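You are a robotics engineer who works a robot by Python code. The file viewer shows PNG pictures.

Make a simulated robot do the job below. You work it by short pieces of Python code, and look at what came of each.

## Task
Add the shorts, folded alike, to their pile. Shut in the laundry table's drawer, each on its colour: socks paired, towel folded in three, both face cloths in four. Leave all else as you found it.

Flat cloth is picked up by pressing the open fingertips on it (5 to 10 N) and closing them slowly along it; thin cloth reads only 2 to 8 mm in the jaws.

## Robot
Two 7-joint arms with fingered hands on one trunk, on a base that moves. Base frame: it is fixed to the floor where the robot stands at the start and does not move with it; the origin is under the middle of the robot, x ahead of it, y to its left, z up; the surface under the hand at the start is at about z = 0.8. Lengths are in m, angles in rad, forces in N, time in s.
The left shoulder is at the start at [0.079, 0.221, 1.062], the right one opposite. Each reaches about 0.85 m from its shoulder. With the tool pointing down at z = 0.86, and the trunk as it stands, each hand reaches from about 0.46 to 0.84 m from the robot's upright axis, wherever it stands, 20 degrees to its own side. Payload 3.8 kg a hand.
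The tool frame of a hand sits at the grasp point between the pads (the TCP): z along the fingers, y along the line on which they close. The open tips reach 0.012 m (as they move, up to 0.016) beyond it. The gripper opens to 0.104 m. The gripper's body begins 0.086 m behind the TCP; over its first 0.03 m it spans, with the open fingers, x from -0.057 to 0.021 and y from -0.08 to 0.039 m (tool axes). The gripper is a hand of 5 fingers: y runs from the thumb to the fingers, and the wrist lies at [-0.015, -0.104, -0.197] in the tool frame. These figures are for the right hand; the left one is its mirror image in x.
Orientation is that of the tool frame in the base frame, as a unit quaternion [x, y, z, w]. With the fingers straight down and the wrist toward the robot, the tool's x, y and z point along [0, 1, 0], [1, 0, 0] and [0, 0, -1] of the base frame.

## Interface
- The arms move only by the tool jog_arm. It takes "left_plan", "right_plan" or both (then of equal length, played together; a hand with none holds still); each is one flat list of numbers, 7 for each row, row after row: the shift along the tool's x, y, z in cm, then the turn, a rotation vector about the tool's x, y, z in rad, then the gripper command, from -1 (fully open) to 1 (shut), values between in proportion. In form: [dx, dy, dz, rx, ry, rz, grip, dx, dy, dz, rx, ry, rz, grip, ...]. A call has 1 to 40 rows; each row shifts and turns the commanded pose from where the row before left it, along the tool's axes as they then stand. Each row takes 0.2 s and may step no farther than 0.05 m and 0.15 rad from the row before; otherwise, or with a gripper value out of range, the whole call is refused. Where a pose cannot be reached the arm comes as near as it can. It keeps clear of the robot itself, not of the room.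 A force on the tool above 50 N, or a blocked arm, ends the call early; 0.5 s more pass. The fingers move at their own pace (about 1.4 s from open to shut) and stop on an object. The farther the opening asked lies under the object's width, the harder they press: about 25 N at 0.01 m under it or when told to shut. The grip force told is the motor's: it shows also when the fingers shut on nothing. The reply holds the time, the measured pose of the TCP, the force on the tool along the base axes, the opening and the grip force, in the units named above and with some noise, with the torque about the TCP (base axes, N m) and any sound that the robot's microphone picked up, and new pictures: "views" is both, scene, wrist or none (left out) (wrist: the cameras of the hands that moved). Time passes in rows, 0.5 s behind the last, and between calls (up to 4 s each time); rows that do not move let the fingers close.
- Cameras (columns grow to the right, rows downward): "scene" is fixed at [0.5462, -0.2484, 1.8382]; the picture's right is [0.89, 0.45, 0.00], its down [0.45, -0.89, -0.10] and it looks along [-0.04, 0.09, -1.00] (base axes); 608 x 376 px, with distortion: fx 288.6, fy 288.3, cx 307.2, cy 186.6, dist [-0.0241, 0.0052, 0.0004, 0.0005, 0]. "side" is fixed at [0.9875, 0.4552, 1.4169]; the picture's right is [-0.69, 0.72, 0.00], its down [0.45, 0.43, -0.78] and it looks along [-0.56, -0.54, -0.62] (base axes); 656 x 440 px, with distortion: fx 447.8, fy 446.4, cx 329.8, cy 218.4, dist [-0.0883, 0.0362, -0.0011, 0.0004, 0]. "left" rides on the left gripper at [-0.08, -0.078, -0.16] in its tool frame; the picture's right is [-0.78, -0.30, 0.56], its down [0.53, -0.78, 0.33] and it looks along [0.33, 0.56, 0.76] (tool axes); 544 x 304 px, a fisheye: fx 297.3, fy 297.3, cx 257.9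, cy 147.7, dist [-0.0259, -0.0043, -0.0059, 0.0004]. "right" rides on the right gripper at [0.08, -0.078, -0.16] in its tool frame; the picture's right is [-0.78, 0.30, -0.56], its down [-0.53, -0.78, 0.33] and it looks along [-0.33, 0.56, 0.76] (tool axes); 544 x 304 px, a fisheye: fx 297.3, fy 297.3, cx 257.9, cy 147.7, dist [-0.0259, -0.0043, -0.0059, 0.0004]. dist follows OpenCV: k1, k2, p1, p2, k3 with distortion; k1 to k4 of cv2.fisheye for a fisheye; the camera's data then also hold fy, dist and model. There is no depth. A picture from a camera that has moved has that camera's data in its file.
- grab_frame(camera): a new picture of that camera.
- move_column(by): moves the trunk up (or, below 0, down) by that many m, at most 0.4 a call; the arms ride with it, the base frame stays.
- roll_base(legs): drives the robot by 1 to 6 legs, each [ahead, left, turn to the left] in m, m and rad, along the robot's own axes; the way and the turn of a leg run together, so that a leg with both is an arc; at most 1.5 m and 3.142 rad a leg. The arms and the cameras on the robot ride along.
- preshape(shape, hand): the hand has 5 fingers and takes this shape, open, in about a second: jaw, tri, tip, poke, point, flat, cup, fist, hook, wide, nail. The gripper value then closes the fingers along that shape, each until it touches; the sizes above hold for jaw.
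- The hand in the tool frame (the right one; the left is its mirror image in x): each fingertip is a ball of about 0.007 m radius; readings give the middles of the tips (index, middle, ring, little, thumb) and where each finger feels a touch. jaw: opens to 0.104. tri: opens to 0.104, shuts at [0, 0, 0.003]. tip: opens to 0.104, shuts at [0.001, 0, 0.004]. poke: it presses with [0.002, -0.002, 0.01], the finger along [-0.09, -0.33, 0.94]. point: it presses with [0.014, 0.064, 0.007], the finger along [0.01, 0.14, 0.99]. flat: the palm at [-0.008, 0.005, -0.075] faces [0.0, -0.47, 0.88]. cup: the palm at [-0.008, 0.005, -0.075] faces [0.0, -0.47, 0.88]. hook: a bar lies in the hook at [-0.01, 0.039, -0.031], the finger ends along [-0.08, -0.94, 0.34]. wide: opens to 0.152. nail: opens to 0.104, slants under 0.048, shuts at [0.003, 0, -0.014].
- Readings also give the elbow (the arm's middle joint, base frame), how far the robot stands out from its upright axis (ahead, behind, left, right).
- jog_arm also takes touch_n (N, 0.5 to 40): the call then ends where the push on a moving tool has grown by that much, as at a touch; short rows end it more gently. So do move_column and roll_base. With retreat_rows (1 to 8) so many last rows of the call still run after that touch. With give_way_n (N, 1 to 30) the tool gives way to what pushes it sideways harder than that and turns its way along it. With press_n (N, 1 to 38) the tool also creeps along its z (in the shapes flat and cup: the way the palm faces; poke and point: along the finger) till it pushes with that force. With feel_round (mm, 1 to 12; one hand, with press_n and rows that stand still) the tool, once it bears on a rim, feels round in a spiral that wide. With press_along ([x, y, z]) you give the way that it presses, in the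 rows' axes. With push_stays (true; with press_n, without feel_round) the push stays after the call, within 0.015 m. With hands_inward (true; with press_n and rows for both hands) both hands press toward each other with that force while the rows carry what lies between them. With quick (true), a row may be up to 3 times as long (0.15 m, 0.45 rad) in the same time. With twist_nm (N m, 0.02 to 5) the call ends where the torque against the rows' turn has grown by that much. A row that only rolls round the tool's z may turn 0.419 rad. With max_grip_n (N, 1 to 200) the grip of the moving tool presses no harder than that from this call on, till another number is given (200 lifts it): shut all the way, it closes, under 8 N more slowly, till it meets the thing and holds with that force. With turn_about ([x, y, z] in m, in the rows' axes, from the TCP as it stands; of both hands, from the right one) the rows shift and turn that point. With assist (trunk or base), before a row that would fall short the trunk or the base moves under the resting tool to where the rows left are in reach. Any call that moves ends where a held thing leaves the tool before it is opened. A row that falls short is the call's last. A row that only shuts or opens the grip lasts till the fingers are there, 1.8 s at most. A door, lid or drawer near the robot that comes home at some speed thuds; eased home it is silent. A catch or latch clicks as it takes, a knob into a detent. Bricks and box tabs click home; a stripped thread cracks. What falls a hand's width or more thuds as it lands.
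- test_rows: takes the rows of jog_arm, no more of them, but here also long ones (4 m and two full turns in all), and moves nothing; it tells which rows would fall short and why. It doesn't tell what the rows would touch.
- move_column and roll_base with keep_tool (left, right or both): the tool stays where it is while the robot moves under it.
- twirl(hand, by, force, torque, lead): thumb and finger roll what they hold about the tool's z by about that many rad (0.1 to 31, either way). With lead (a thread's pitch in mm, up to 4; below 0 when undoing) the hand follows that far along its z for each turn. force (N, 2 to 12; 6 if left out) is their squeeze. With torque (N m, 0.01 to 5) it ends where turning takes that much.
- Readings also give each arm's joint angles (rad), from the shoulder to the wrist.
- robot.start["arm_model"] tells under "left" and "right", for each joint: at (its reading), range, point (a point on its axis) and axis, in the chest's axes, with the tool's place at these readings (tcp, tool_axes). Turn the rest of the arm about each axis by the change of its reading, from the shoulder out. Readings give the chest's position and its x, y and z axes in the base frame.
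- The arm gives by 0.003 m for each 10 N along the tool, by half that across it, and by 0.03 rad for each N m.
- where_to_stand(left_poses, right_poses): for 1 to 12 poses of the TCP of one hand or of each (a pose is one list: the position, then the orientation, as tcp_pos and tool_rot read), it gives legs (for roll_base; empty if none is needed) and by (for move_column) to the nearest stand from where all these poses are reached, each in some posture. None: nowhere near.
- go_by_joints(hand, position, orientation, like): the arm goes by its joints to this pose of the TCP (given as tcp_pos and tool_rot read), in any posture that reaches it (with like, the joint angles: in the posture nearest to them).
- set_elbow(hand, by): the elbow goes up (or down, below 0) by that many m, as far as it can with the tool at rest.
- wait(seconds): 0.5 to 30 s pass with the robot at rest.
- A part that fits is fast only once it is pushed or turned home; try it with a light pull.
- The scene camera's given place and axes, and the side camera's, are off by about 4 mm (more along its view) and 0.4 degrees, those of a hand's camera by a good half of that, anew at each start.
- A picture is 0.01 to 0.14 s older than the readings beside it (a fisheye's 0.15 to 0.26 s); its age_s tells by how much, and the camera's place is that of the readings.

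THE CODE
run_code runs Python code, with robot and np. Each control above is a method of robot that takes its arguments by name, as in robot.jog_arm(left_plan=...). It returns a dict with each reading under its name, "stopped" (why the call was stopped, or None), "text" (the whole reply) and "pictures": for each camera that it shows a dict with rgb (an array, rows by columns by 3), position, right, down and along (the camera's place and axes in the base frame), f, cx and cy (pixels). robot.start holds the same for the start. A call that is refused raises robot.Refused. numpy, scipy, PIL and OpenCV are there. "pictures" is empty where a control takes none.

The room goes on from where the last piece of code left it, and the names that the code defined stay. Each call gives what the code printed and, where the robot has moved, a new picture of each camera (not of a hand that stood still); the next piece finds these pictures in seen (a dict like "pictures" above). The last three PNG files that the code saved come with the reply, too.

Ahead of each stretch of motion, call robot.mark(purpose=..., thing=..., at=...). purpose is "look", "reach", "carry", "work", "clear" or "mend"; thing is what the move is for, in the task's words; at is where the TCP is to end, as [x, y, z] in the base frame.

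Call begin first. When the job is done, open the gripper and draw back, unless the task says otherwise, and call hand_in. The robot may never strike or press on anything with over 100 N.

Request:
begin()

```text
The code runs in /workdir/runs/start0.
time_s: 0.0
left_tcp_pos: [0.6145, 0.0324, 0.9811]
left_tool_rot: [0.707, 0.707, 0.0, 0.0]
left_contact_force: [-0.2, 0.5, 1.1]
left_torque: [0.01, 0.01, 0.03]
left_grip_width: 0.1037
left_finger_force: 0.1
left_shape: jaw
left_fingertips: [[-0.0062, 0.0579, 0.003], [0.011, 0.0589, 0.0044], [0.0275, 0.0599, -0.0001], [0.043, 0.0562, -0.0189], [-0.0001, -0.0593, 0.0018]]
left_joint angles: [1.325, 0.04, -0.548, 1.585, 0.271, -1.93, 0.592]
left_elbow: [0.3473, 0.2188, 0.9443]
right_tcp_pos: [0.4534, -0.3865, 0.9912]
right_tool_rot: [0.707, 0.707, -0.001, 0.0]
right_contact_force: [-0.2, 0.0, -0.1]
right_torque: [0.0, -0.03, 0.03]
right_grip_width: 0.1036
right_finger_force: 0.1
right_shape: jaw
right_fingertips: [[0.006, 0.0576, 0.0029], [-0.0103, 0.0586, 0.0032], [-0.0272, 0.0593, 0.0002], [-0.0433, 0.0573, -0.019], [-0.0007, -0.059, 0.0012]]
right_joint angles: [0.834, 2.065, -0.398, 2.147, 1.798, -0.942, 0.415]
right_elbow: [0.031, -0.485, 1.1812]
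trunk travel left (down, up): [-0.15, 0.306]
robot x, y, heading: [-0.0007, 0.0024, 0.002]
stands out: [0.69, 0.316, 0.293, 0.558]
chest position: [0.0411, -0.0005, 1.0711]
chest axes: [[0.97, 0.0, -0.243], [0.0, 1.0, 0.0001], [0.243, -0.0001, 0.97]]
at 0 s; pictures: scene, right, left, side
```

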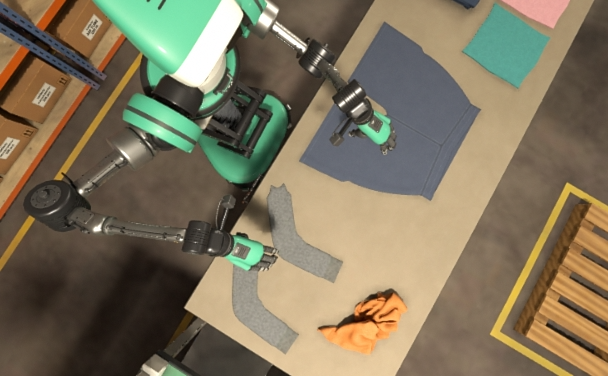

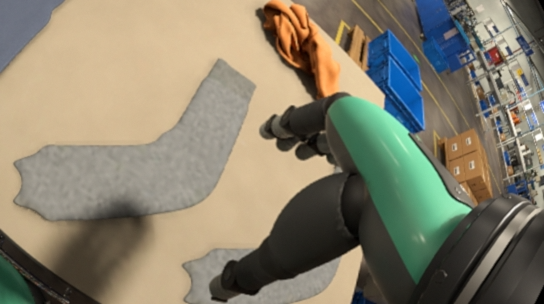

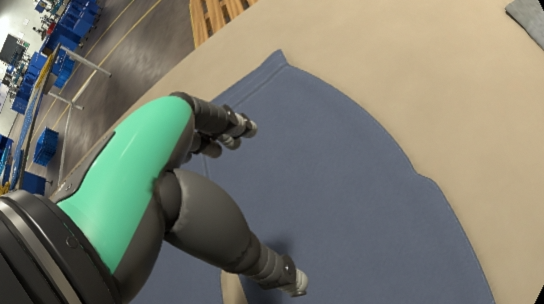

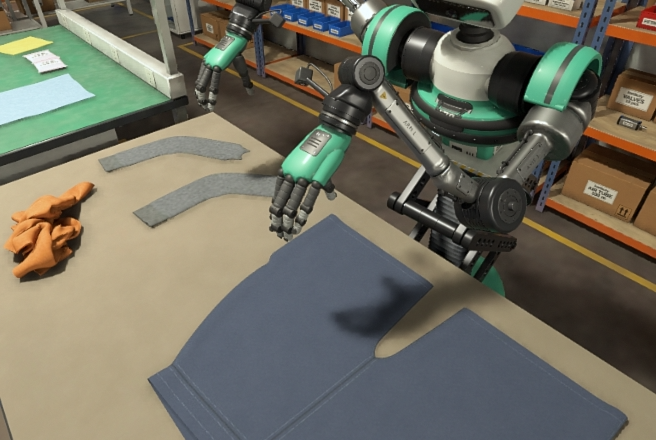

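```python
import numpy as np, cv2, json, os
from PIL import Image
s=robot.start
for k,v in s.items():
    if k not in('pictures','text'): print(k, v)
for k,p in s['pictures'].items():
    print(k,{a:(b if a!='rgb' else b.shape) for a,b in p.items()})
print([m for m in dir(robot) if not m.startswith('_')])
def save(rgb,name,sc=2,crop=None):
    a=rgb if crop is None else rgb[crop[1]:crop[3],crop[0]:crop[2]]
    a=cv2.resize(np.ascontiguousarray(a),None,fx=sc,fy=sc,interpolation=cv2.INTER_CUBIC)
    Image.fromarray(a).save(name)
save(s['pictures']['scene']['rgb'],'scene.png',2.5)
save(s['pictures']['side']['rgb'],'side.png',2)
print(os.getcwd())
```

```text
stopped None
time_s 0.0
left_tcp_pos [0.6145, 0.0324, 0.9811]
left_tool_rot [0.707, 0.707, 0.0, 0.0]
left_contact_force [-0.2, 0.5, 1.1]
left_torque [0.01, 0.01, 0.03]
left_grip_width 0.1037
left_finger_force 0.1
left_shape jaw
left_fingertips [[-0.0062, 0.0579, 0.003], [0.011, 0.0589, 0.0044], [0.0275, 0.0599, -0.0001], [0.043, 0.0562, -0.0189], [-0.0001, -0.0593, 0.0018]]
left_joint angles [1.325, 0.04, -0.548, 1.585, 0.271, -1.93, 0.592]
left_elbow [0.3473, 0.2188, 0.9443]
right_tcp_pos [0.4534, -0.3865, 0.9912]
right_tool_rot [0.707, 0.707, -0.001, 0.0]
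right_contact_force [-0.2, 0.0, -0.1]
right_torque [0.0, -0.03, 0.03]
right_grip_width 0.1036
right_finger_force 0.1
right_shape jaw
right_fingertips [[0.006, 0.0576, 0.0029], [-0.0103, 0.0586, 0.0032], [-0.0272, 0.0593, 0.0002], [-0.0433, 0.0573, -0.019], [-0.0007, -0.059, 0.0012]]
right_joint angles [0.834, 2.065, -0.398, 2.147, 1.798, -0.942, 0.415]
right_elbow [0.031, -0.485, 1.1812]
trunk travel left (down, up) [-0.15, 0.306]
robot x, y, heading [-0.0007, 0.0024, 0.002]
stands out [0.69, 0.316, 0.293, 0.558]
chest position [0.0411, -0.0005, 1.0711]
chest axes [[0.97, 0.0, -0.243], [0.0, 1.0, 0.0001], [0.243, -0.0001, 0.97]]
arm_model {'left': {'at': [1.32401, 0.04049, -0.54873, 1.58441, 0.27053, -1.92999, 0.59097], 'range': [[-1.15192, 2.96706], [-0.40143, 2.56563], [-2.56563, 2.56563], [0.03491, 2.51327], [-2.86234, 2.86234], [-2.00713, 2.00713], [-3.00197, 3.00197]], 'point': [[0.0396, 0.1522, 0.0002], [0.0396, 0.2212, 0.0002], [0.1245, 0.2248, -0.0212], [0.3294, 0.2176, -0.0467], [0.3807, 0.1639, 0.0331], [0.4288, 0.0475, 0.2172], [0.4716, 0.0475, 0.1826]], 'axis': [[0.0, -1.0, 0.0001], [0.244, 0.0001, 0.9698], [-0.969, -0.0405, 0.2438], [-0.0938, -0.8526, -0.5142], [-0.2154, 0.5216, -0.8256], [-0.3502, -0.8305, -0.4333], [-0.7777, -0.0001, 0.6286]], 'slides': [False, False, False, False, False, False, False], 'tcp': [0.578, 0.0325, 0.0512], 'tool_axes': [[-0.0001, 1.0, -0.0001], [0.9701, 0.0002, 0.2428], [0.2428, 0.0, -0.9701]]}, 'right': {'at': [0.83392, 2.0649, -0.39794, 2.14763, 1.79804, -0.94265, 0.41504], 'range': [[-1.15192, 2.96706], [-0.40143, 2.56563], [-2.56563, 2.56563], [0.03491, 2.51327], [-2.86234, 2.86234], [-2.00713, 2.00713], [-3.00197, 3.00197]], 'point': [[0.0396, -0.152, 0.0002], [0.0396, -0.221, 0.0002], [0.0089, -0.2981, 0.0281], [-0.0371,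 -0.4835, 0.1067], [0.065, -0.4741, 0.1436], [0.2708, -0.4013, 0.1896], [0.3136, -0.4014, 0.1551]], 'axis': [[0.0, -1.0, 0.0001], [-0.6718, -0.0001, -0.7407], [-0.3513, -0.8804, 0.3187], [-0.3408, 0.4372, 0.8323], [0.9225, 0.3261, 0.2065], [0.2533, -0.9151, 0.3137], [0.7778, -0.0002, -0.6285]], 'slides': [False, False, False, False, False, False, False], 'tcp': [0.42, -0.3864, 0.0237], 'tool_axes': [[0.0002, 1.0, 0.0], [0.97, -0.0002, 0.2429], [0.2429, -0.0001, -0.97]]}}
scene {'position': array([ 0.5462, -0.2484,  1.8382]), 'right': array([0.8913, 0.4535, 0.    ]), 'down': array([ 0.4513, -0.8869, -0.0984]), 'along': array([-0.0446,  0.0877, -0.9951]), 'f': 288.6, 'cx': 307.2, 'cy': 186.6, 'fy': 288.3, 'dist': array([-0.0241,  0.0052,  0.0004,  0.0005,  0.    ]), 'model': 'radial', 'age_s': 0.078, 'rgb': (376, 608, 3)}
right {'position': array([ 0.3754, -0.3055,  1.152 ]), 'right': array([ 0.2963, -0.7757,  0.5572]), 'down': array([-0.7766, -0.5352, -0.3322]), 'along': array([ 0.556 , -0.3343, -0.761 ]), 'f': 297.3, 'cx': 257.9, 'cy': 147.7, 'fy': 297.3, 'dist': array([-0.0259, -0.0043, -0.0059,  0.0004]), 'model': 'fisheye', 'age_s': 0.191, 'rgb': (304, 544, 3)}
left {'position': array([ 0.5359, -0.0495,  1.1381]), 'right': array([-0.2975, -0.7761, -0.5561]), 'down': array([-0.7769,  0.5353, -0.3315]), 'along': array([ 0.5549,  0.3334, -0.7621]), 'f': 297.3, 'cx': 257.9, 'cy': 147.7, 'fy': 297.3, 'dist': array([-0.0259, -0.0043, -0.0059,  0.0004]), 'model': 'fisheye', 'age_s': 0.179, 'rgb': (304, 544, 3)}
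side {'position': array([0.9875, 0.4552, 1.4169]), 'right': array([-0.695,  0.719,  0.   ]), 'down': array([ 0.4477,  0.4328, -0.7824]), 'along': array([-0.5626, -0.5438, -0.6227]), 'f': 447.8, 'cx': 329.8, 'cy': 218.4, 'fy': 446.4, 'dist': array([-0.0883,  0.0362, -0.0011,  0.0004,  0.    ]), 'model': 'radial', 'age_s': 0.06, 'rgb': (440, 656, 3)}
['Refused', 'start']
/workdir/runs/start0
at 0 s; pictures: scene.png, side.png
```

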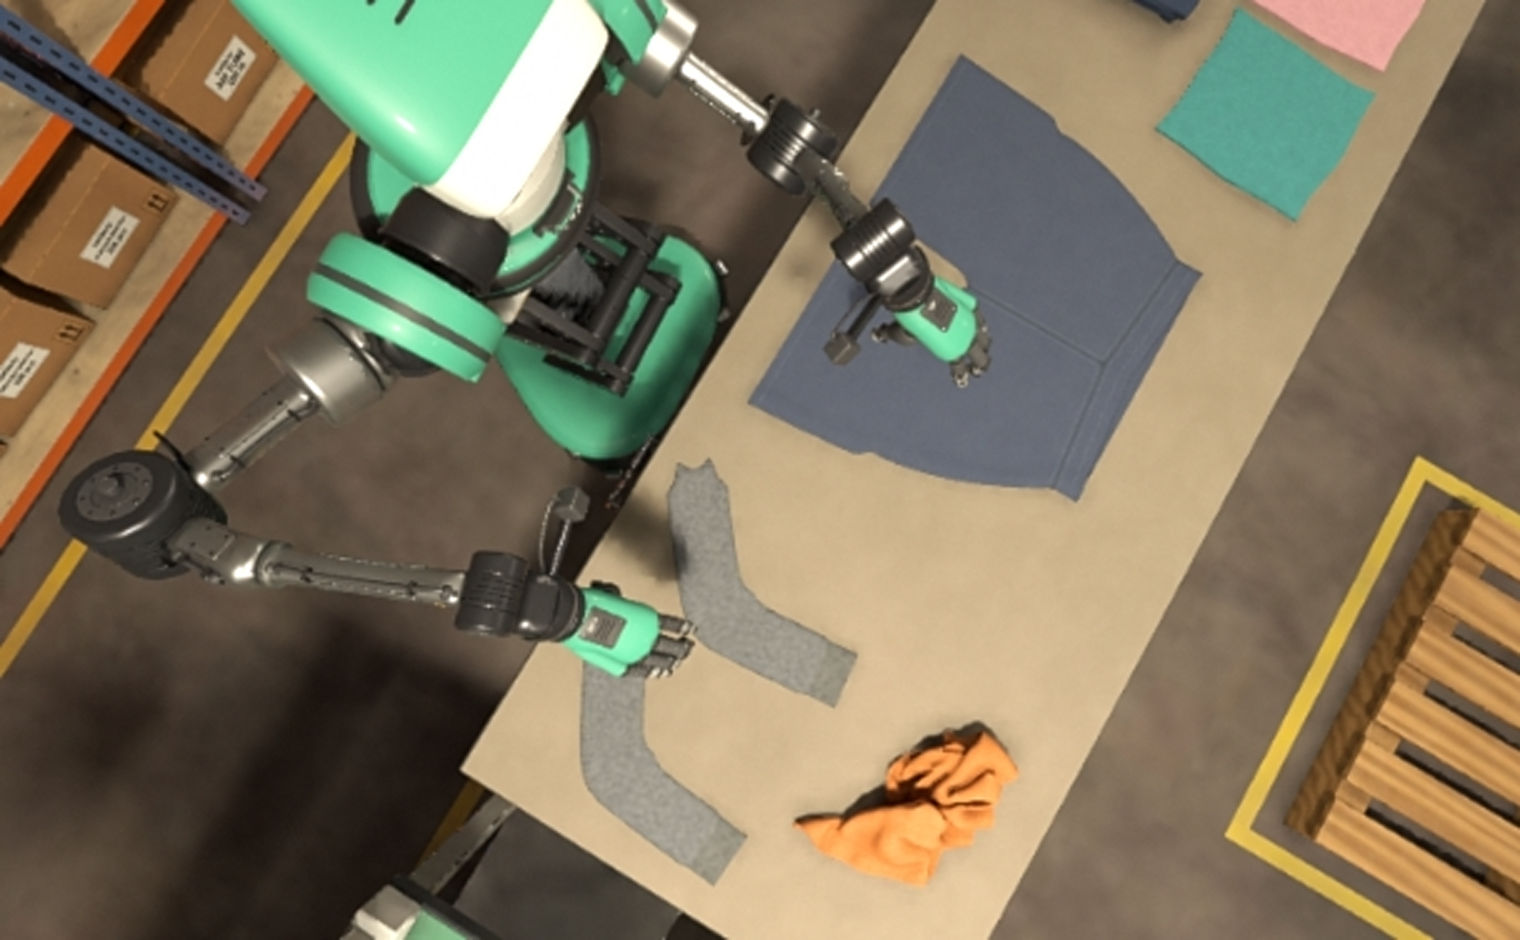

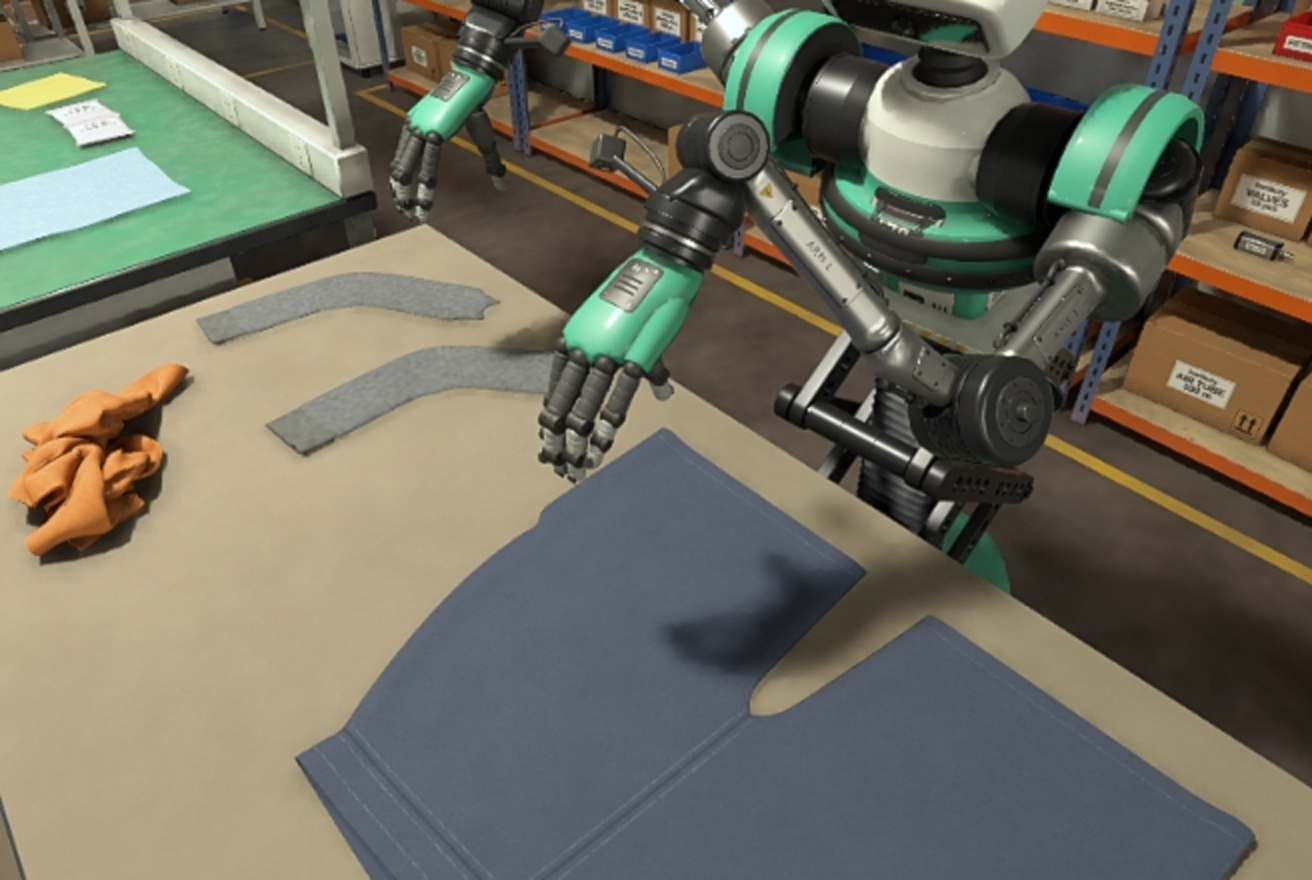

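```python
from scipy.spatial.transform import Rotation as Rot
def camR(p):
    R=np.array([p['right'],p['down'],p['along']],float)
    u,_,vt=np.linalg.svd(R); return u@vt
def Kof(p): return np.array([[p['f'],0,p['cx']],[0,p.get('fy',p['f']),p['cy']],[0,0,1.]])
def proj(p,P):
    P=np.asarray(P,float).reshape(-1,3)
    c=(P-np.array(p['position']))@camR(p).T
    d=np.array(p['dist'],float)
    if p['model']=='fisheye':
        r=np.hypot(c[:,0],c[:,1]); th=np.arctan2(r,c[:,2])
        td=th*(1+d[0]*th**2+d[1]*th**4+d[2]*th**6+d[3]*th**8)
        x=c[:,0]/np.maximum(r,1e-9)*td; y=c[:,1]/np.maximum(r,1e-9)*td
        bad=th>1.35
    else:
        x0=c[:,0]/c[:,2]; y0=c[:,1]/c[:,2]; r2=x0**2+y0**2
        k=1+d[0]*r2+d[1]*r2**2+d[4]*r2**3
        x=x0*k+2*d[2]*x0*y0+d[3]*(r2+2*x0**2); y=y0*k+d[2]*(r2+2*y0**2)+2*d[3]*x0*y0
        bad=(c[:,2]<=0)|(r2>3)
    uv=np.stack([x*p['f']+p['cx'],y*p.get('fy',p['f'])+p['cy']],1)
    uv[bad]=-1e4
    return uv
def ray(p,u,v):
    pt=np.array([[[u,v]]],float)
    if p['model']=='fisheye': n=cv2.fisheye.undistortPoints(pt,Kof(p),np.array(p['dist'],float))[0,0]
    else: n=cv2.undistortPoints(pt,Kof(p),np.array(p['dist'],float))[0,0]
    d=camR(p).T@np.array([n[0],n[1],1.]); return d/np.linalg.norm(d)
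def bp(p,u,v,z=0.8):
    d=ray(p,u,v); o=np.array(p['position']); return o+d*(z-o[2])/d[2]
def tri(obs):
    A=np.zeros((3,3));b=np.zeros(3)
    for p,u,v in obs:
        d=ray(p,u,v);M=np.eye(3)-np.outer(d,d);A+=M;b+=M@np.array(p['position'])
    X=np.linalg.solve(A,b)
    res=[np.linalg.norm(np.cross(ray(p,u,v),X-np.array(p['position']))) for p,u,v in obs]
    return X,np.round(res,4)
def ortho(p,x0,x1,y0,y1,z=0.8,ppm=1000,grid=0.1,name=None,pts=None):
    # picture: up = +x, left = +y
    H=int(round((x1-x0)*ppm));W=int(round((y1-y0)*ppm))
    xs=x1-(np.arange(H)+.5)/ppm; ys=y1-(np.arange(W)+.5)/ppm
    X,Y=np.meshgrid(xs,ys,indexing='ij')
    uv=proj(p,np.stack([X.ravel(),Y.ravel(),np.full(X.size,z)],1)).astype(np.float32).reshape(H,W,2)
    im=cv2.remap(np.ascontiguousarray(p['rgb']),uv[...,0],uv[...,1],cv2.INTER_CUBIC)
    if grid:
        ov=im.copy()
        for x in np.arange(np.ceil(x0/grid-1e-6)*grid,x1,grid):
            r=int((x1-x)*ppm); cv2.line(ov,(0,r),(W,r),(255,255,255),1); cv2.putText(im,'%.2f'%x,(2,r-2),0,0.45,(255,255,0),1);cv2.putText(ov,'%.2f'%x,(2,r-2),0,0.45,(255,255,0),1)
        for y in np.arange(np.ceil(y0/grid-1e-6)*grid,y1,grid):
            c=int((y1-y)*ppm); cv2.line(ov,(c,0),(c,H),(255,255,255),1); cv2.putText(im,'%.2f'%y,(c+2,12),0,0.45,(255,255,0),1);cv2.putText(ov,'%.2f'%y,(c+2,12),0,0.45,(255,255,0),1)
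        im=cv2.addWeighted(im,0.7,ov,0.3,0)
    if pts is not None:
        for q in pts: cv2.circle(im,(int((y1-q[1])*ppm),int((x1-q[0])*ppm)),4,(255,0,0),1)
    if name: Image.fromarray(im).save(name)
    return im
P0=s['pictures']
ortho(P0['scene'],0.2,1.15,-0.75,0.95,name='o1.png',ppm=900)
ortho(P0['side'],0.2,1.15,-0.75,0.95,name='o2.png',ppm=900)
print(tri([(P0['scene'],750/2.5,403/2.5),(P0['side'],665/2,428/2)]))
print(tri([(P0['scene'],1077/2.5,501/2.5),(P0['side'],297/2,757/2)]))
print(tri([(P0['scene'],461/2.5,769/2.5),(P0['side'],427/2,225/2)]))
print(tri([(P0['scene'],962/2.5,55/2.5),(P0['side'],1254/2,835/2)]))
```

```text
(array([ 0.43026731, -0.08350664,  0.81071561]), array([0.0061, 0.0061]))
(array([ 0.91567689, -0.00098655,  0.80950666]), array([0.0011, 0.0011]))
(array([ 0.30558486, -0.72623027,  0.80376901]), array([0.0059, 0.0059]))
(array([0.47469356, 0.54985736, 0.80587102]), array([0.0039, 0.0039]))
at 0 s; pictures: o1.png, o2.png
```

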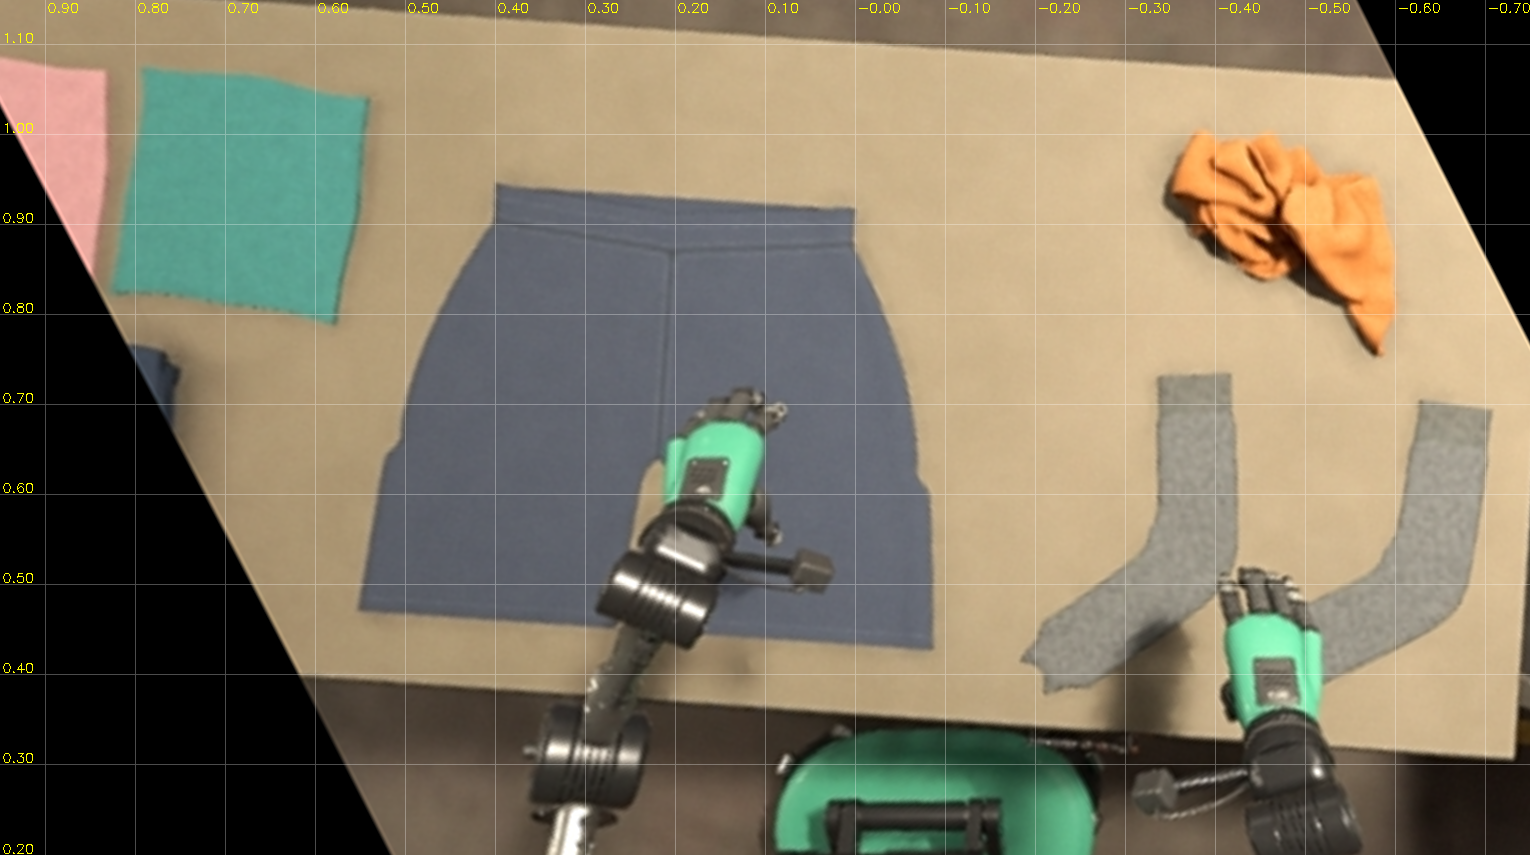

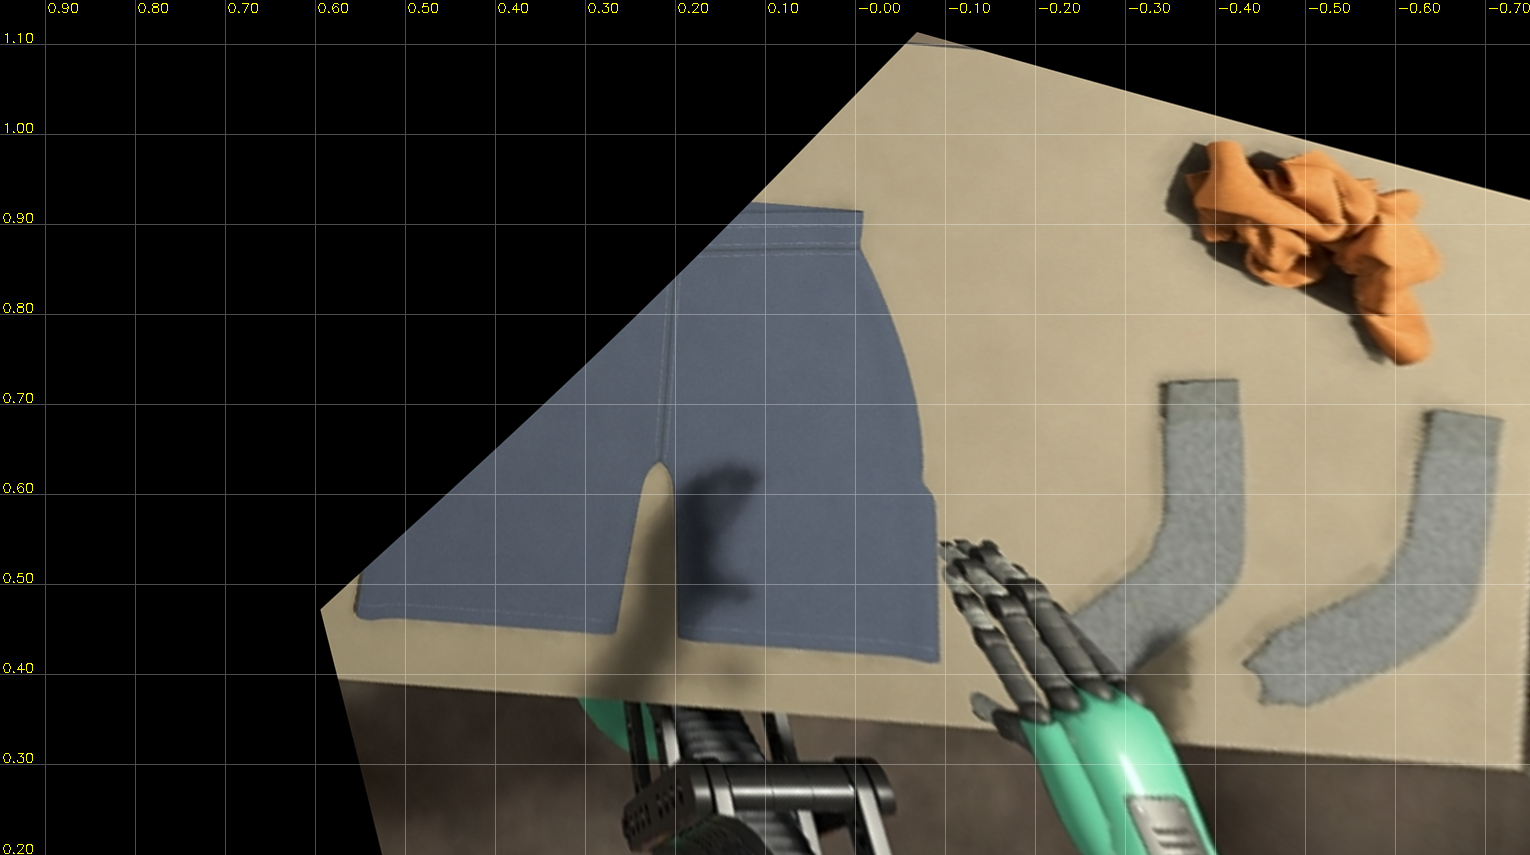

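```python
def grab(c):
    r=robot.grab_frame(camera=c)
    return r['pictures'][c]
def avg(c,n=6):
    ps=[grab(c) for _ in range(n)]
    p=dict(ps[-1]); p['rgb']=np.clip(np.mean([q['rgb'].astype(float) for q in ps],0)+.5,0,255).astype(np.uint8); return p
sc0=avg('scene'); sd0=avg('side'); r0=avg('right'); l0=avg('left')
def gam(a,g=0.55): return (255*(a/255.)**g).astype(np.uint8)
save(gam(sc0['rgb']),'a.png',7,(170,80,330,260))
save(gam(sd0['rgb']),'b.png',4,(300,120,656,400))
save(gam(r0['rgb'],0.8),'c.png',2.5)
```

```text
at 0 s; pictures: a.png, b.png, c.png
```

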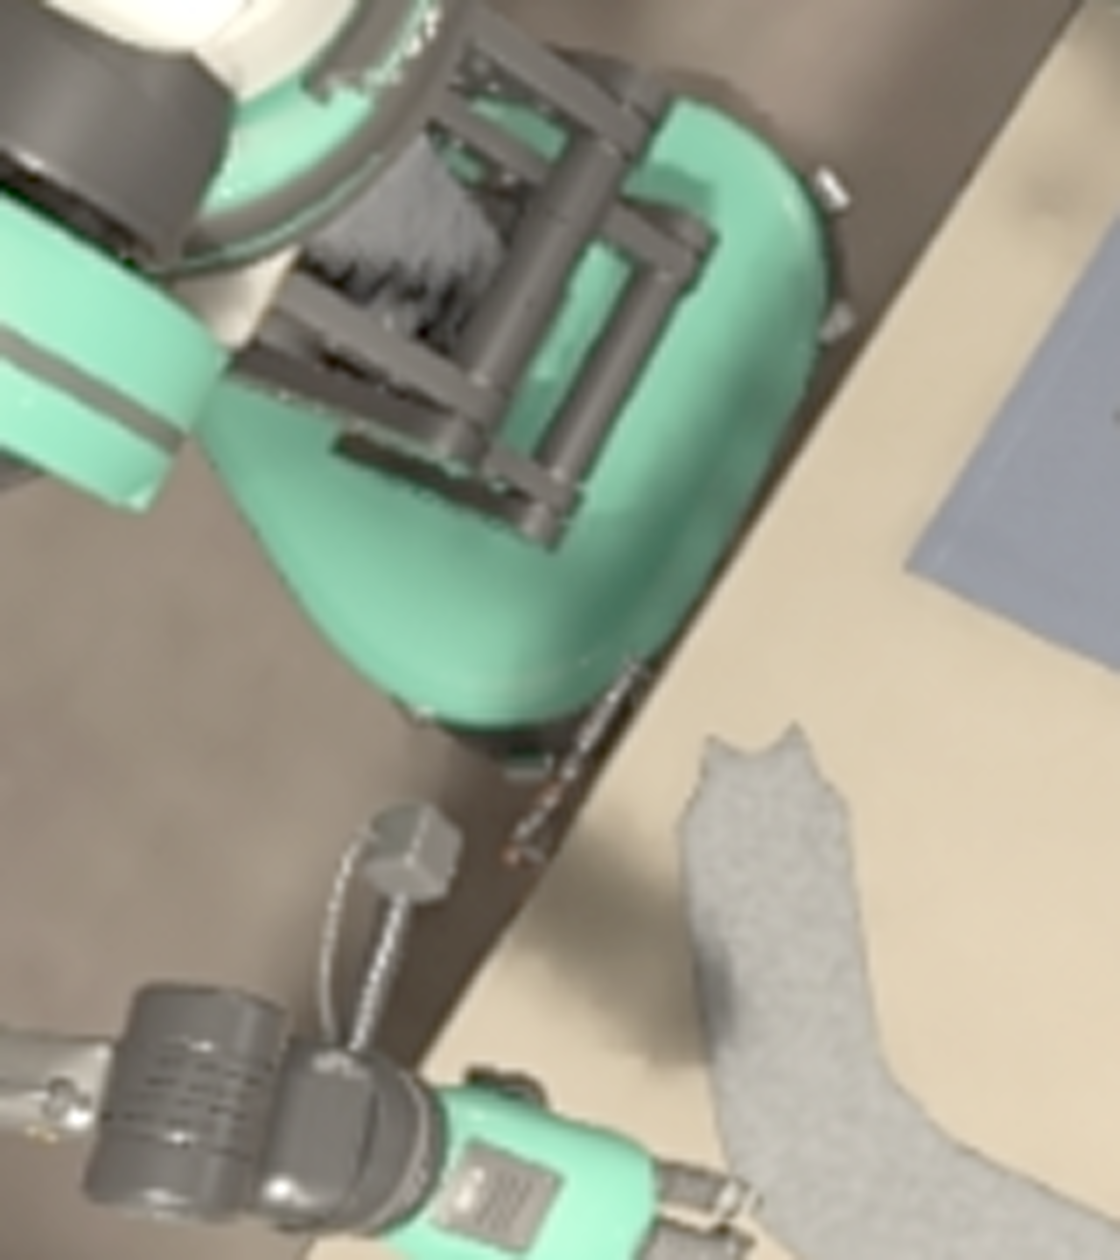

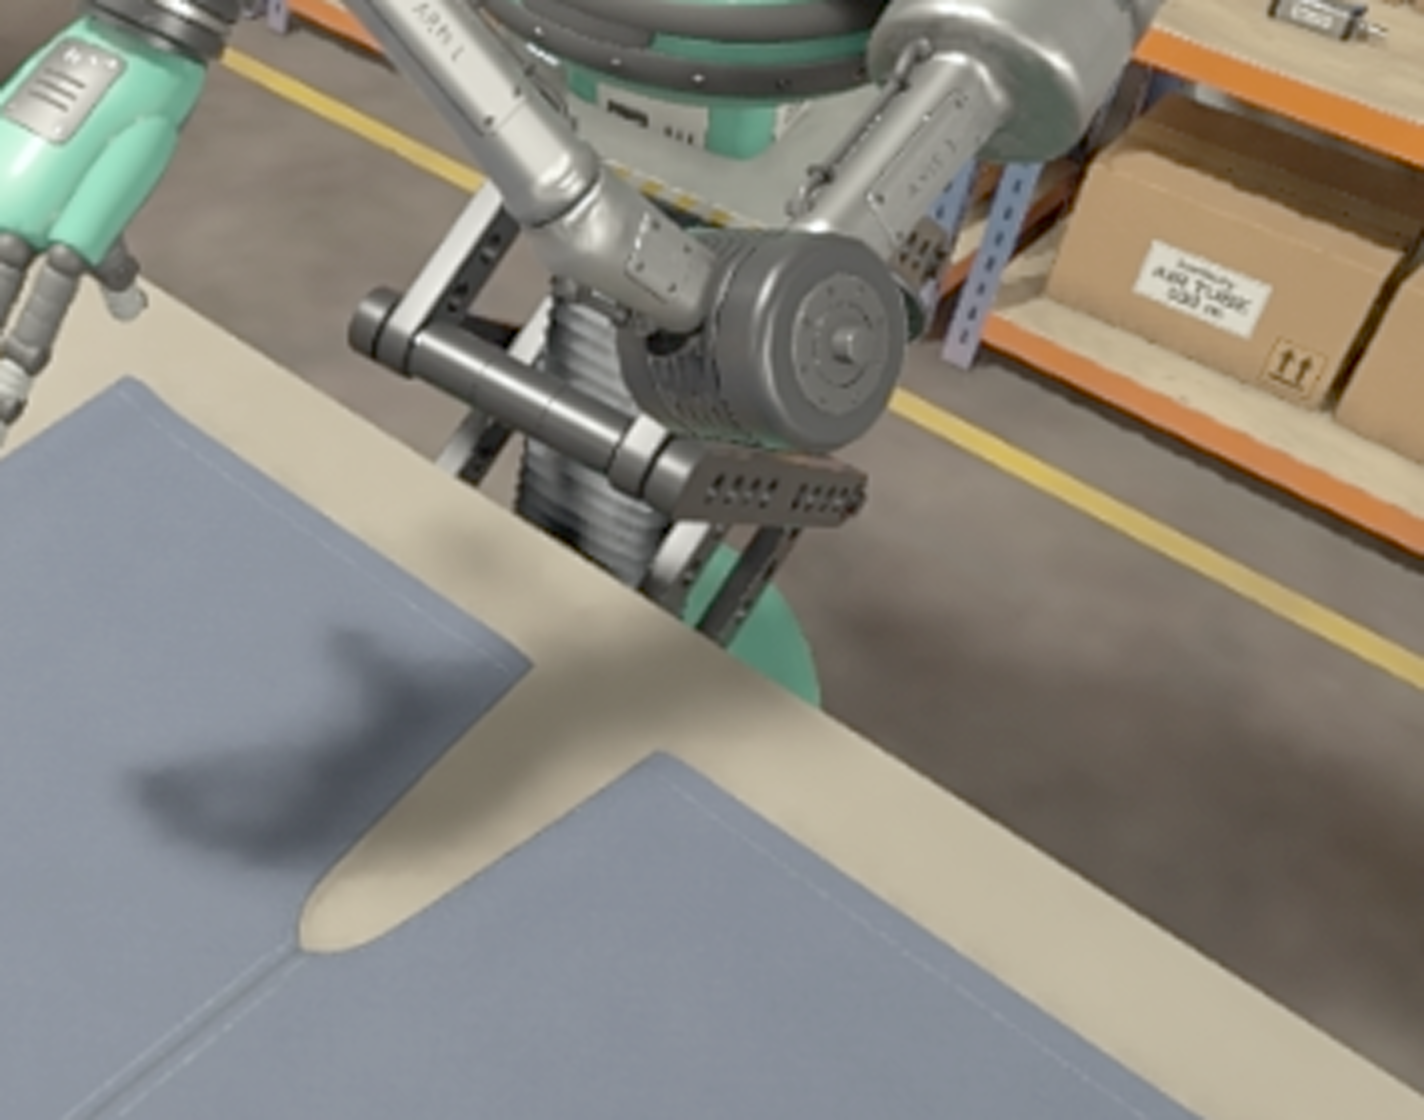

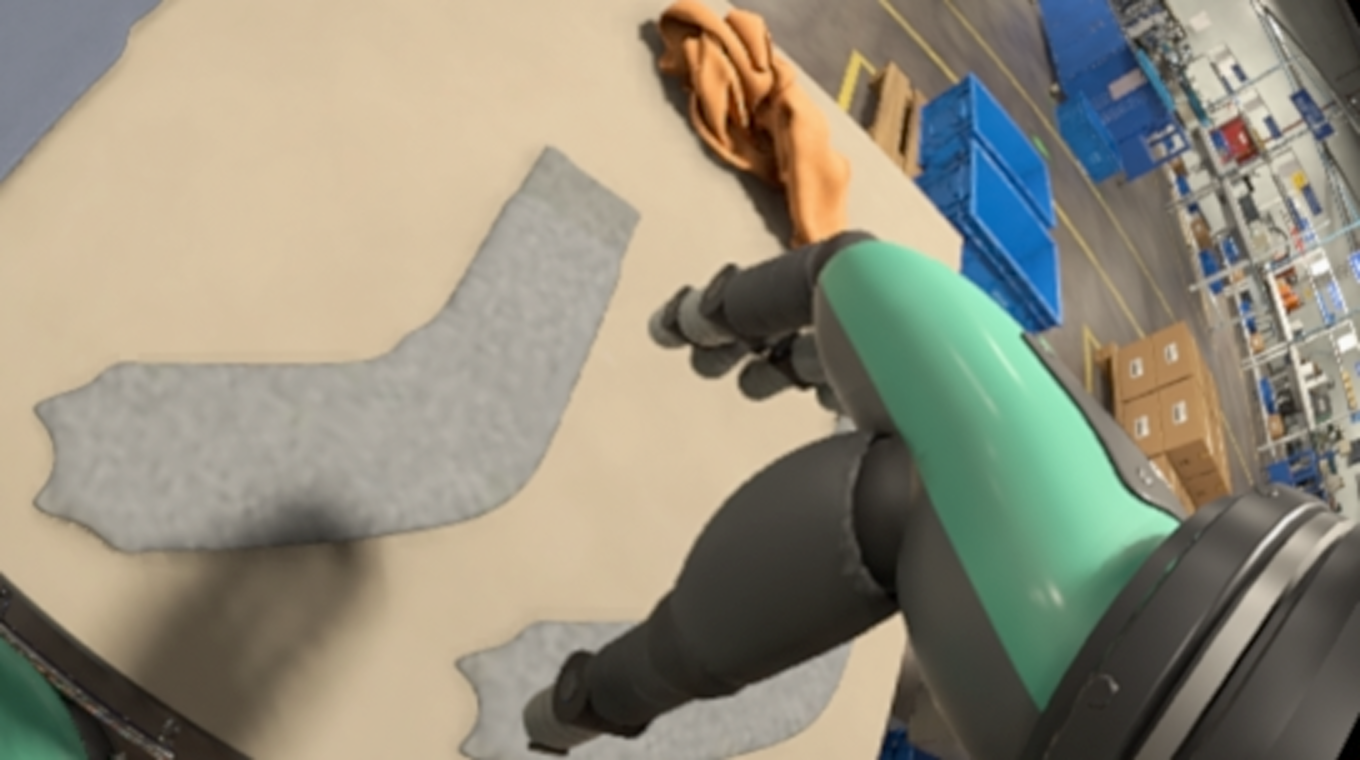

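```python
print('handle end',tri([(sc0,243.8,202.0),(r0,158/2.5,752/2.5)]))
for z in (0.65,0.7,0.75): print(z,bp(sc0,243.6,202.1,z),bp(sc0,260.7,175,z))
ortho(sc0,-1.4,0.6,-1.6,1.2,z=0.0,ppm=450,name='a.png')
save(gam(r0['rgb'],0.5),'c.png',8,(0,210,130,304))
# shelf front edge for several heights
for z in (0,0.15,0.6,1.1): print(z,bp(sc0,0,545/2.5,z),bp(sc0,305/2.5,95/2.5,z),bp(sc0,250/2.5,205/2.5,z))
print(tri([(sc0,0,545/2.5),(sd0,656,250)]))
```

```text
handle end (array([ 0.30660992, -0.31157293,  0.74262997]), array([0.0031, 0.0031]))
0.65 [ 0.2884338  -0.31980452  0.65      ] [ 0.29861993 -0.18811049  0.65      ]
0.7 [ 0.29928072 -0.31679979  0.7       ] [ 0.30903821 -0.1906475   0.7       ]
0.75 [ 0.31012764 -0.31379505  0.75      ] [ 0.31945649 -0.19318451  0.75      ]
0 [-1.21797886 -1.17063344  0.        ] [-1.13336184e+00  2.51329153e-01 -2.22044605e-16] [-1.1037985  -0.08748764  0.        ]
0.15 [-1.0740191  -1.09537775  0.15      ] [-0.99630696  0.21055047  0.15      ] [-0.96915604 -0.10061834  0.15      ]
0.6 [-0.64213982 -0.86961067  0.6       ] [-0.58514233  0.08821443  0.6       ] [-0.56522865 -0.14001044  0.6       ]
1.1 [-0.16227396 -0.61875835  1.1       ] [-0.12829274 -0.04771451  1.1       ] [-0.11642044 -0.18377945  1.1       ]
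(array([1.21967782, 0.2182581 , 2.0120285 ]), array([0.4359, 0.4359]))
at 0 s; pictures: a.png, c.png
```

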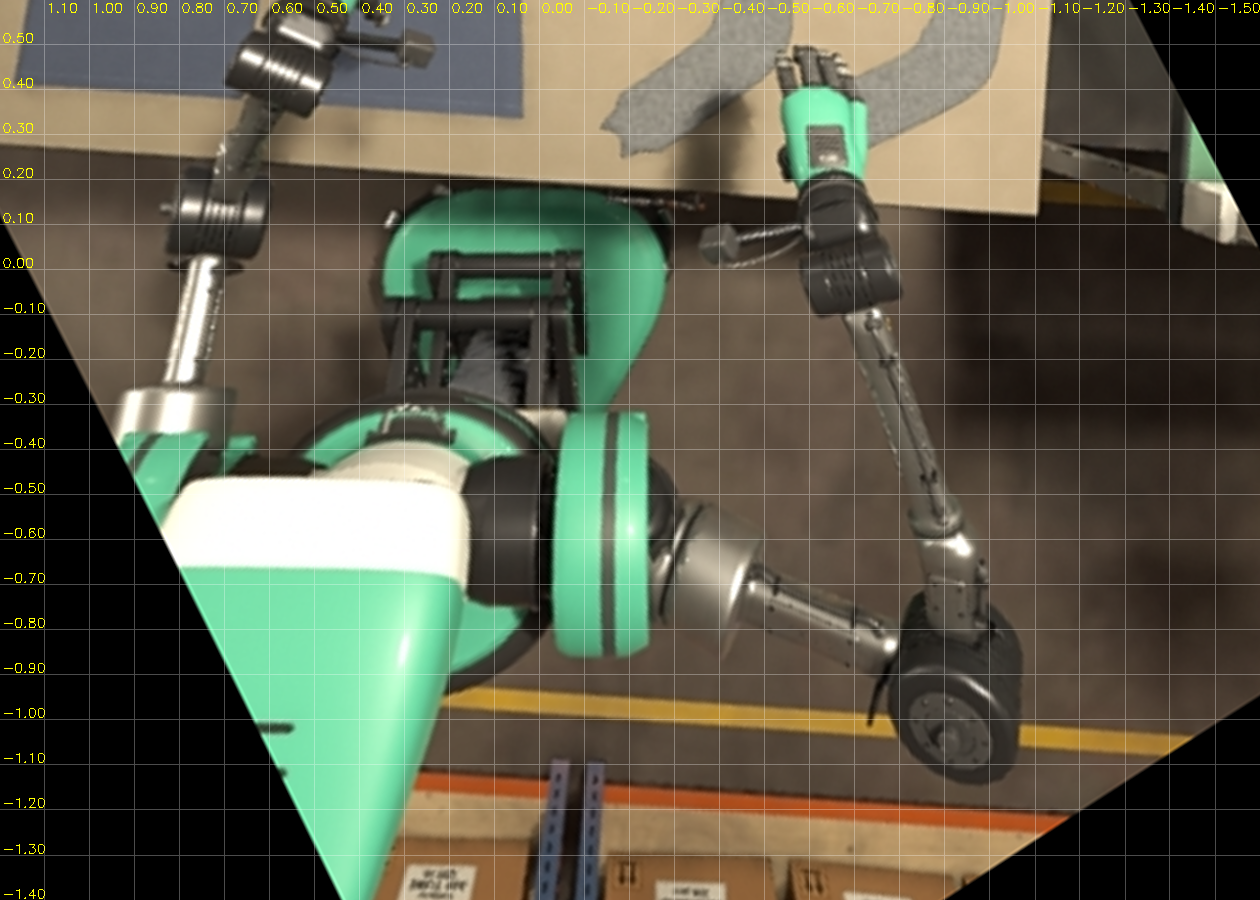

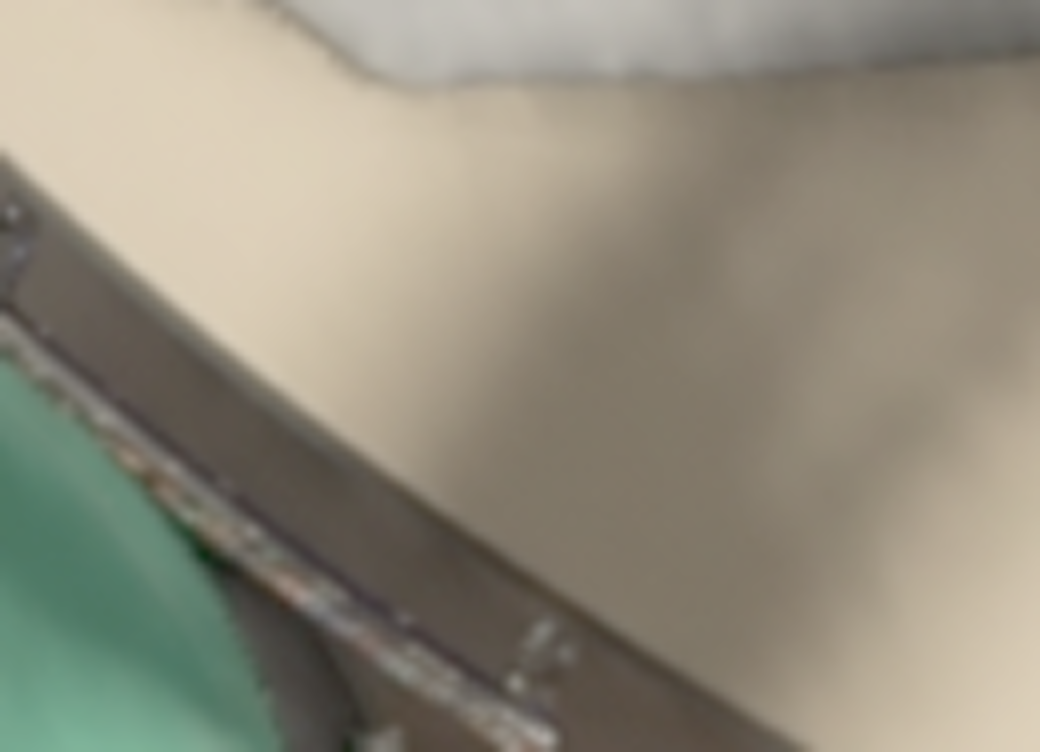

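```python
np.set_printoptions(precision=4,suppress=True,linewidth=160)
ST={'last':s,'grip':{'left':-1.,'right':-1.}}
def Rd(yaw,pitch=0.,roll=0.):
    """fingers down; yaw deg = heading of tool y; pitch>0 tips the fingers forward (toward +tool y); roll about tool y"""
    a=np.radians(yaw)
    R=np.array([[-np.sin(a),np.cos(a),0],[np.cos(a),np.sin(a),0],[0,0,-1.]]).T
    return R@Rot.from_rotvec([-np.radians(pitch),0,0]).as_matrix()@Rot.from_rotvec([0,np.radians(roll),0]).as_matrix()
def pose(h,r=None):
    r=r or ST['last']
    return np.array(r[h+'_tcp_pos'],float),Rot.from_quat(r[h+'_tool_rot']).as_matrix()
def q7(p,R): return [float(x) for x in list(p)+list(Rot.from_matrix(R).as_quat())]
def G(w): return float(np.clip(1-2*w/0.104,-1,1))
def upd(r,show=True):
    ST['last']={**ST['last'],**r}
    if show: rep(r)
    return r
def rep(r=None):
    L=ST['last']; r=r or L
    print('t',r.get('time_s'),'stopped:',r.get('stopped'),'base',L.get('robot x, y, heading'),'chest',L['chest position'])
    for h in('left','right'):
        p,R=pose(h,L)
        print(' ',h,p,'yaw %.1f'%np.degrees(np.arctan2(R[1,1],R[0,1])),'z',R[:,2].round(2),'F',L[h+'_contact_force'],'w',L[h+'_grip_width'],'gf',L[h+'_finger_force'],'elb',L[h+'_elbow'])
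    known=('left_','right_','time_s','trunk travel','robot x','stands out','chest ')
    for ln in r.get('text','').split('\n'):
        if ln and (not ln.startswith(known) or 'touch' in ln.split(':')[0]): print('   |',ln)
def rows_from(p0,R0,seq):
    out=[];p,R=p0,R0
    for (q,Q,g) in seq:
        d=R.T@(np.array(q)-p)*100; rv=Rot.from_matrix(R.T@Q).as_rotvec()
        out+= [float(x) for x in d]+[float(x) for x in rv]+[float(np.clip(g,-1,1))]
        p,R=np.array(q,float),Q
    return out
def slerp(R0,R1,t): return R0@Rot.from_rotvec(Rot.from_matrix(R0.T@R1).as_rotvec()*t).as_matrix()
def ang(R0,R1): return np.linalg.norm(Rot.from_matrix(R0.T@R1).as_rotvec())
def interp(starts,wps,v=0.04,w=0.13):
    """starts: {h:(p,R,g)}; wps: list of dicts {h:(p,R,g)} (+ optional 'v','n'); returns {h:[(p,R,g)...]}"""
    cur=dict(starts); seq={h:[] for h in starts}
    for wp in wps:
        tg={}
        for h in cur:
            t=wp.get(h,(None,None,None)); t=tuple(t)+(None,)*(3-len(t))
            tg[h]=(cur[h][0] if t[0] is None else np.array(t[0],float),cur[h][1] if t[1] is None else t[1],cur[h][2] if t[2] is None else t[2])
        n=wp.get('n',1)
        for h in cur:
            n=max(n,int(np.ceil(np.linalg.norm(tg[h][0]-cur[h][0])/wp.get('v',v)-1e-6)),int(np.ceil(ang(cur[h][1],tg[h][1])/w-1e-6)))
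        for i in range(1,n+1):
            t=i/n
            for h in cur: seq[h].append((cur[h][0]+(tg[h][0]-cur[h][0])*t,slerp(cur[h][1],tg[h][1],t),cur[h][2]+(tg[h][2]-cur[h][2])*t))
        cur=tg
    return seq
def plan(wps,v=0.04,w=0.13):
    hs=[h for h in('left','right') if any(h in wp for wp in wps)]
    starts={h:pose(h)+(ST['grip'][h],) for h in hs}
    return starts,interp(starts,wps,v,w)
def test(wps,v=0.04,w=0.13):
    starts,_=plan(wps,v,w)
    seq=interp(starts,wps,10,10)
    r=robot.test_rows(**{h+'_plan':rows_from(starts[h][0],starts[h][1],seq[h]) for h in seq})
    print(r['text']); return r
def go(wps,v=0.04,w=0.13,show=True,**kw):
    starts,seq=plan(wps,v,w)
    n=len(next(iter(seq.values())))
    rows={h:rows_from(starts[h][0],starts[h][1],seq[h]) for h in seq}
    nb=int(np.ceil(n/40)); per=int(np.ceil(n/nb))
    for i in range(0,n,per):
        r=robot.jog_arm(**{h+'_plan':rows[h][7*i:7*(i+per)] for h in rows},**kw)
        for h in rows: ST['grip'][h]=seq[h][min(i+per,n)-1][2]
        upd(r,show and (i+per>=n or r['stopped']))
        if r['stopped']: break
    return r
CAMT={'left':None,'right':None}
for h,p in(('left',l0),('right',r0)):
    tp,R=pose(h); CAMT[h]=(R.T@(p['position']-tp),camR(p)@R)
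    print(CAMT[h])
def vcam(h,tp,R):
    p=dict(l0); p['position']=tp+R@CAMT[h][0]; M=CAMT[h][1]@R.T
    p['right'],p['down'],p['along']=M; return p
maskL=np.ones((304,544),np.uint8)
cv2.fillPoly(maskL,[np.array([(0,190),(60,190),(110,120),(180,88),(262,112),(260,145),(222,165),(250,235),(312,270),(312,303),(0,303)])],0)
def vis(h,tp,R,pts):
    uv=proj(vcam(h,tp,R),pts)
    ok=(uv[:,0]>4)&(uv[:,0]<540)&(uv[:,1]>4)&(uv[:,1]<300)
    u=np.clip(uv[:,0],0,543).astype(int); vv=np.clip(uv[:,1],0,303).astype(int)
    if h=='right': u=np.clip(515-u,0,543)
    return ok&(maskL[vv,u]>0)
def gridpts(x0,x1,y0,y1,z=0.8,n=8):
    X,Y=np.meshgrid(np.linspace(x0,x1,n),np.linspace(y0,y1,n)); return np.stack([X.ravel(),Y.ravel(),np.full(X.size,z)],1)
pile=gridpts(0.45,0.8,0.74,1.12,0.83); rest=gridpts(0.45,1.15,0.8,1.5)
res=[]
for x in(0.45,0.55,0.62):
  for y in(0.5,0.6,0.7):
    for z in(1.0,1.1):
      for yaw in range(0,121,15):
        for pit in(0,15,30):
          for roll in(-20,0,20):
            R=Rd(yaw,pit,roll);tp=np.array([x,y,z])
            res.append((vis('left',tp,R,pile).mean()+0.6*vis('left',tp,R,rest).mean()-0.001*(abs(roll)+pit)-0.0005*yaw,x,y,z,yaw,pit,roll))
res.sort(reverse=True)
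for r in res[:12]: print(np.round(r,2))
```

```text
(array([-0.0819, -0.0786, -0.157 ]), array([[-0.7761, -0.2975,  0.5561],
       [ 0.5353, -0.7769,  0.3315],
       [ 0.3334,  0.5549,  0.7622]]))
(array([ 0.0808, -0.0782, -0.1608]), array([[-0.7765,  0.2955, -0.5565],
       [-0.5348, -0.7761,  0.3341],
       [-0.3332,  0.557 ,  0.7607]]))
[ 1.53  0.45  0.6   1.1  75.   30.    0.  ]
[ 1.52  0.62  0.5   1.1  90.   30.    0.  ]
[ 1.52  0.45  0.7   1.1  60.   30.    0.  ]
[ 1.52  0.45  0.5   1.1  75.   30.    0.  ]
[ 1.52  0.45  0.5   1.1  45.   30.   20.  ]
[ 1.51  0.45  0.6   1.1  60.   30.    0.  ]
[ 1.51  0.45  0.6   1.1  45.   30.   20.  ]
[ 1.51  0.55  0.5   1.1  90.   30.    0.  ]
[ 1.5   0.55  0.5   1.1  75.   30.    0.  ]
[ 1.5   0.55  0.6   1.1  90.   30.    0.  ]
[ 1.49  0.55  0.5   1.1  60.   30.   20.  ]
[ 1.49  0.45  0.7   1.1  45.   30.   20.  ]
at 0 s; pictures: none, as the robot has not moved
```

```python
W=[{'left':((0.56,0.58,1.08),Rd(65,22))}]
print(vis('left',np.array((0.56,0.58,1.08)),Rd(65,22),pile).mean(),vis('left',np.array((0.56,0.58,1.08)),Rd(65,22),rest).mean())
r=test(W)
print({k:v for k,v in r.items() if k!='text'})
```

```text
0.78125 0.75
every row is in reach
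left fingertips at the last pose, as now bent (base frame): [[0.588, 0.627, 1.099], [0.573, 0.636, 1.098], [0.557, 0.642, 1.102], [0.54, 0.64, 1.119], [0.536, 0.531, 1.056]]
{'stopped': None, 'every row is in reach': '', 'left fingertips at the last pose, as now bent (base frame)': [[0.588, 0.627, 1.099], [0.573, 0.636, 1.098], [0.557, 0.642, 1.102], [0.54, 0.64, 1.119], [0.536, 0.531, 1.056]], 'pictures': {}}
at 0 s; pictures: scene, side
```

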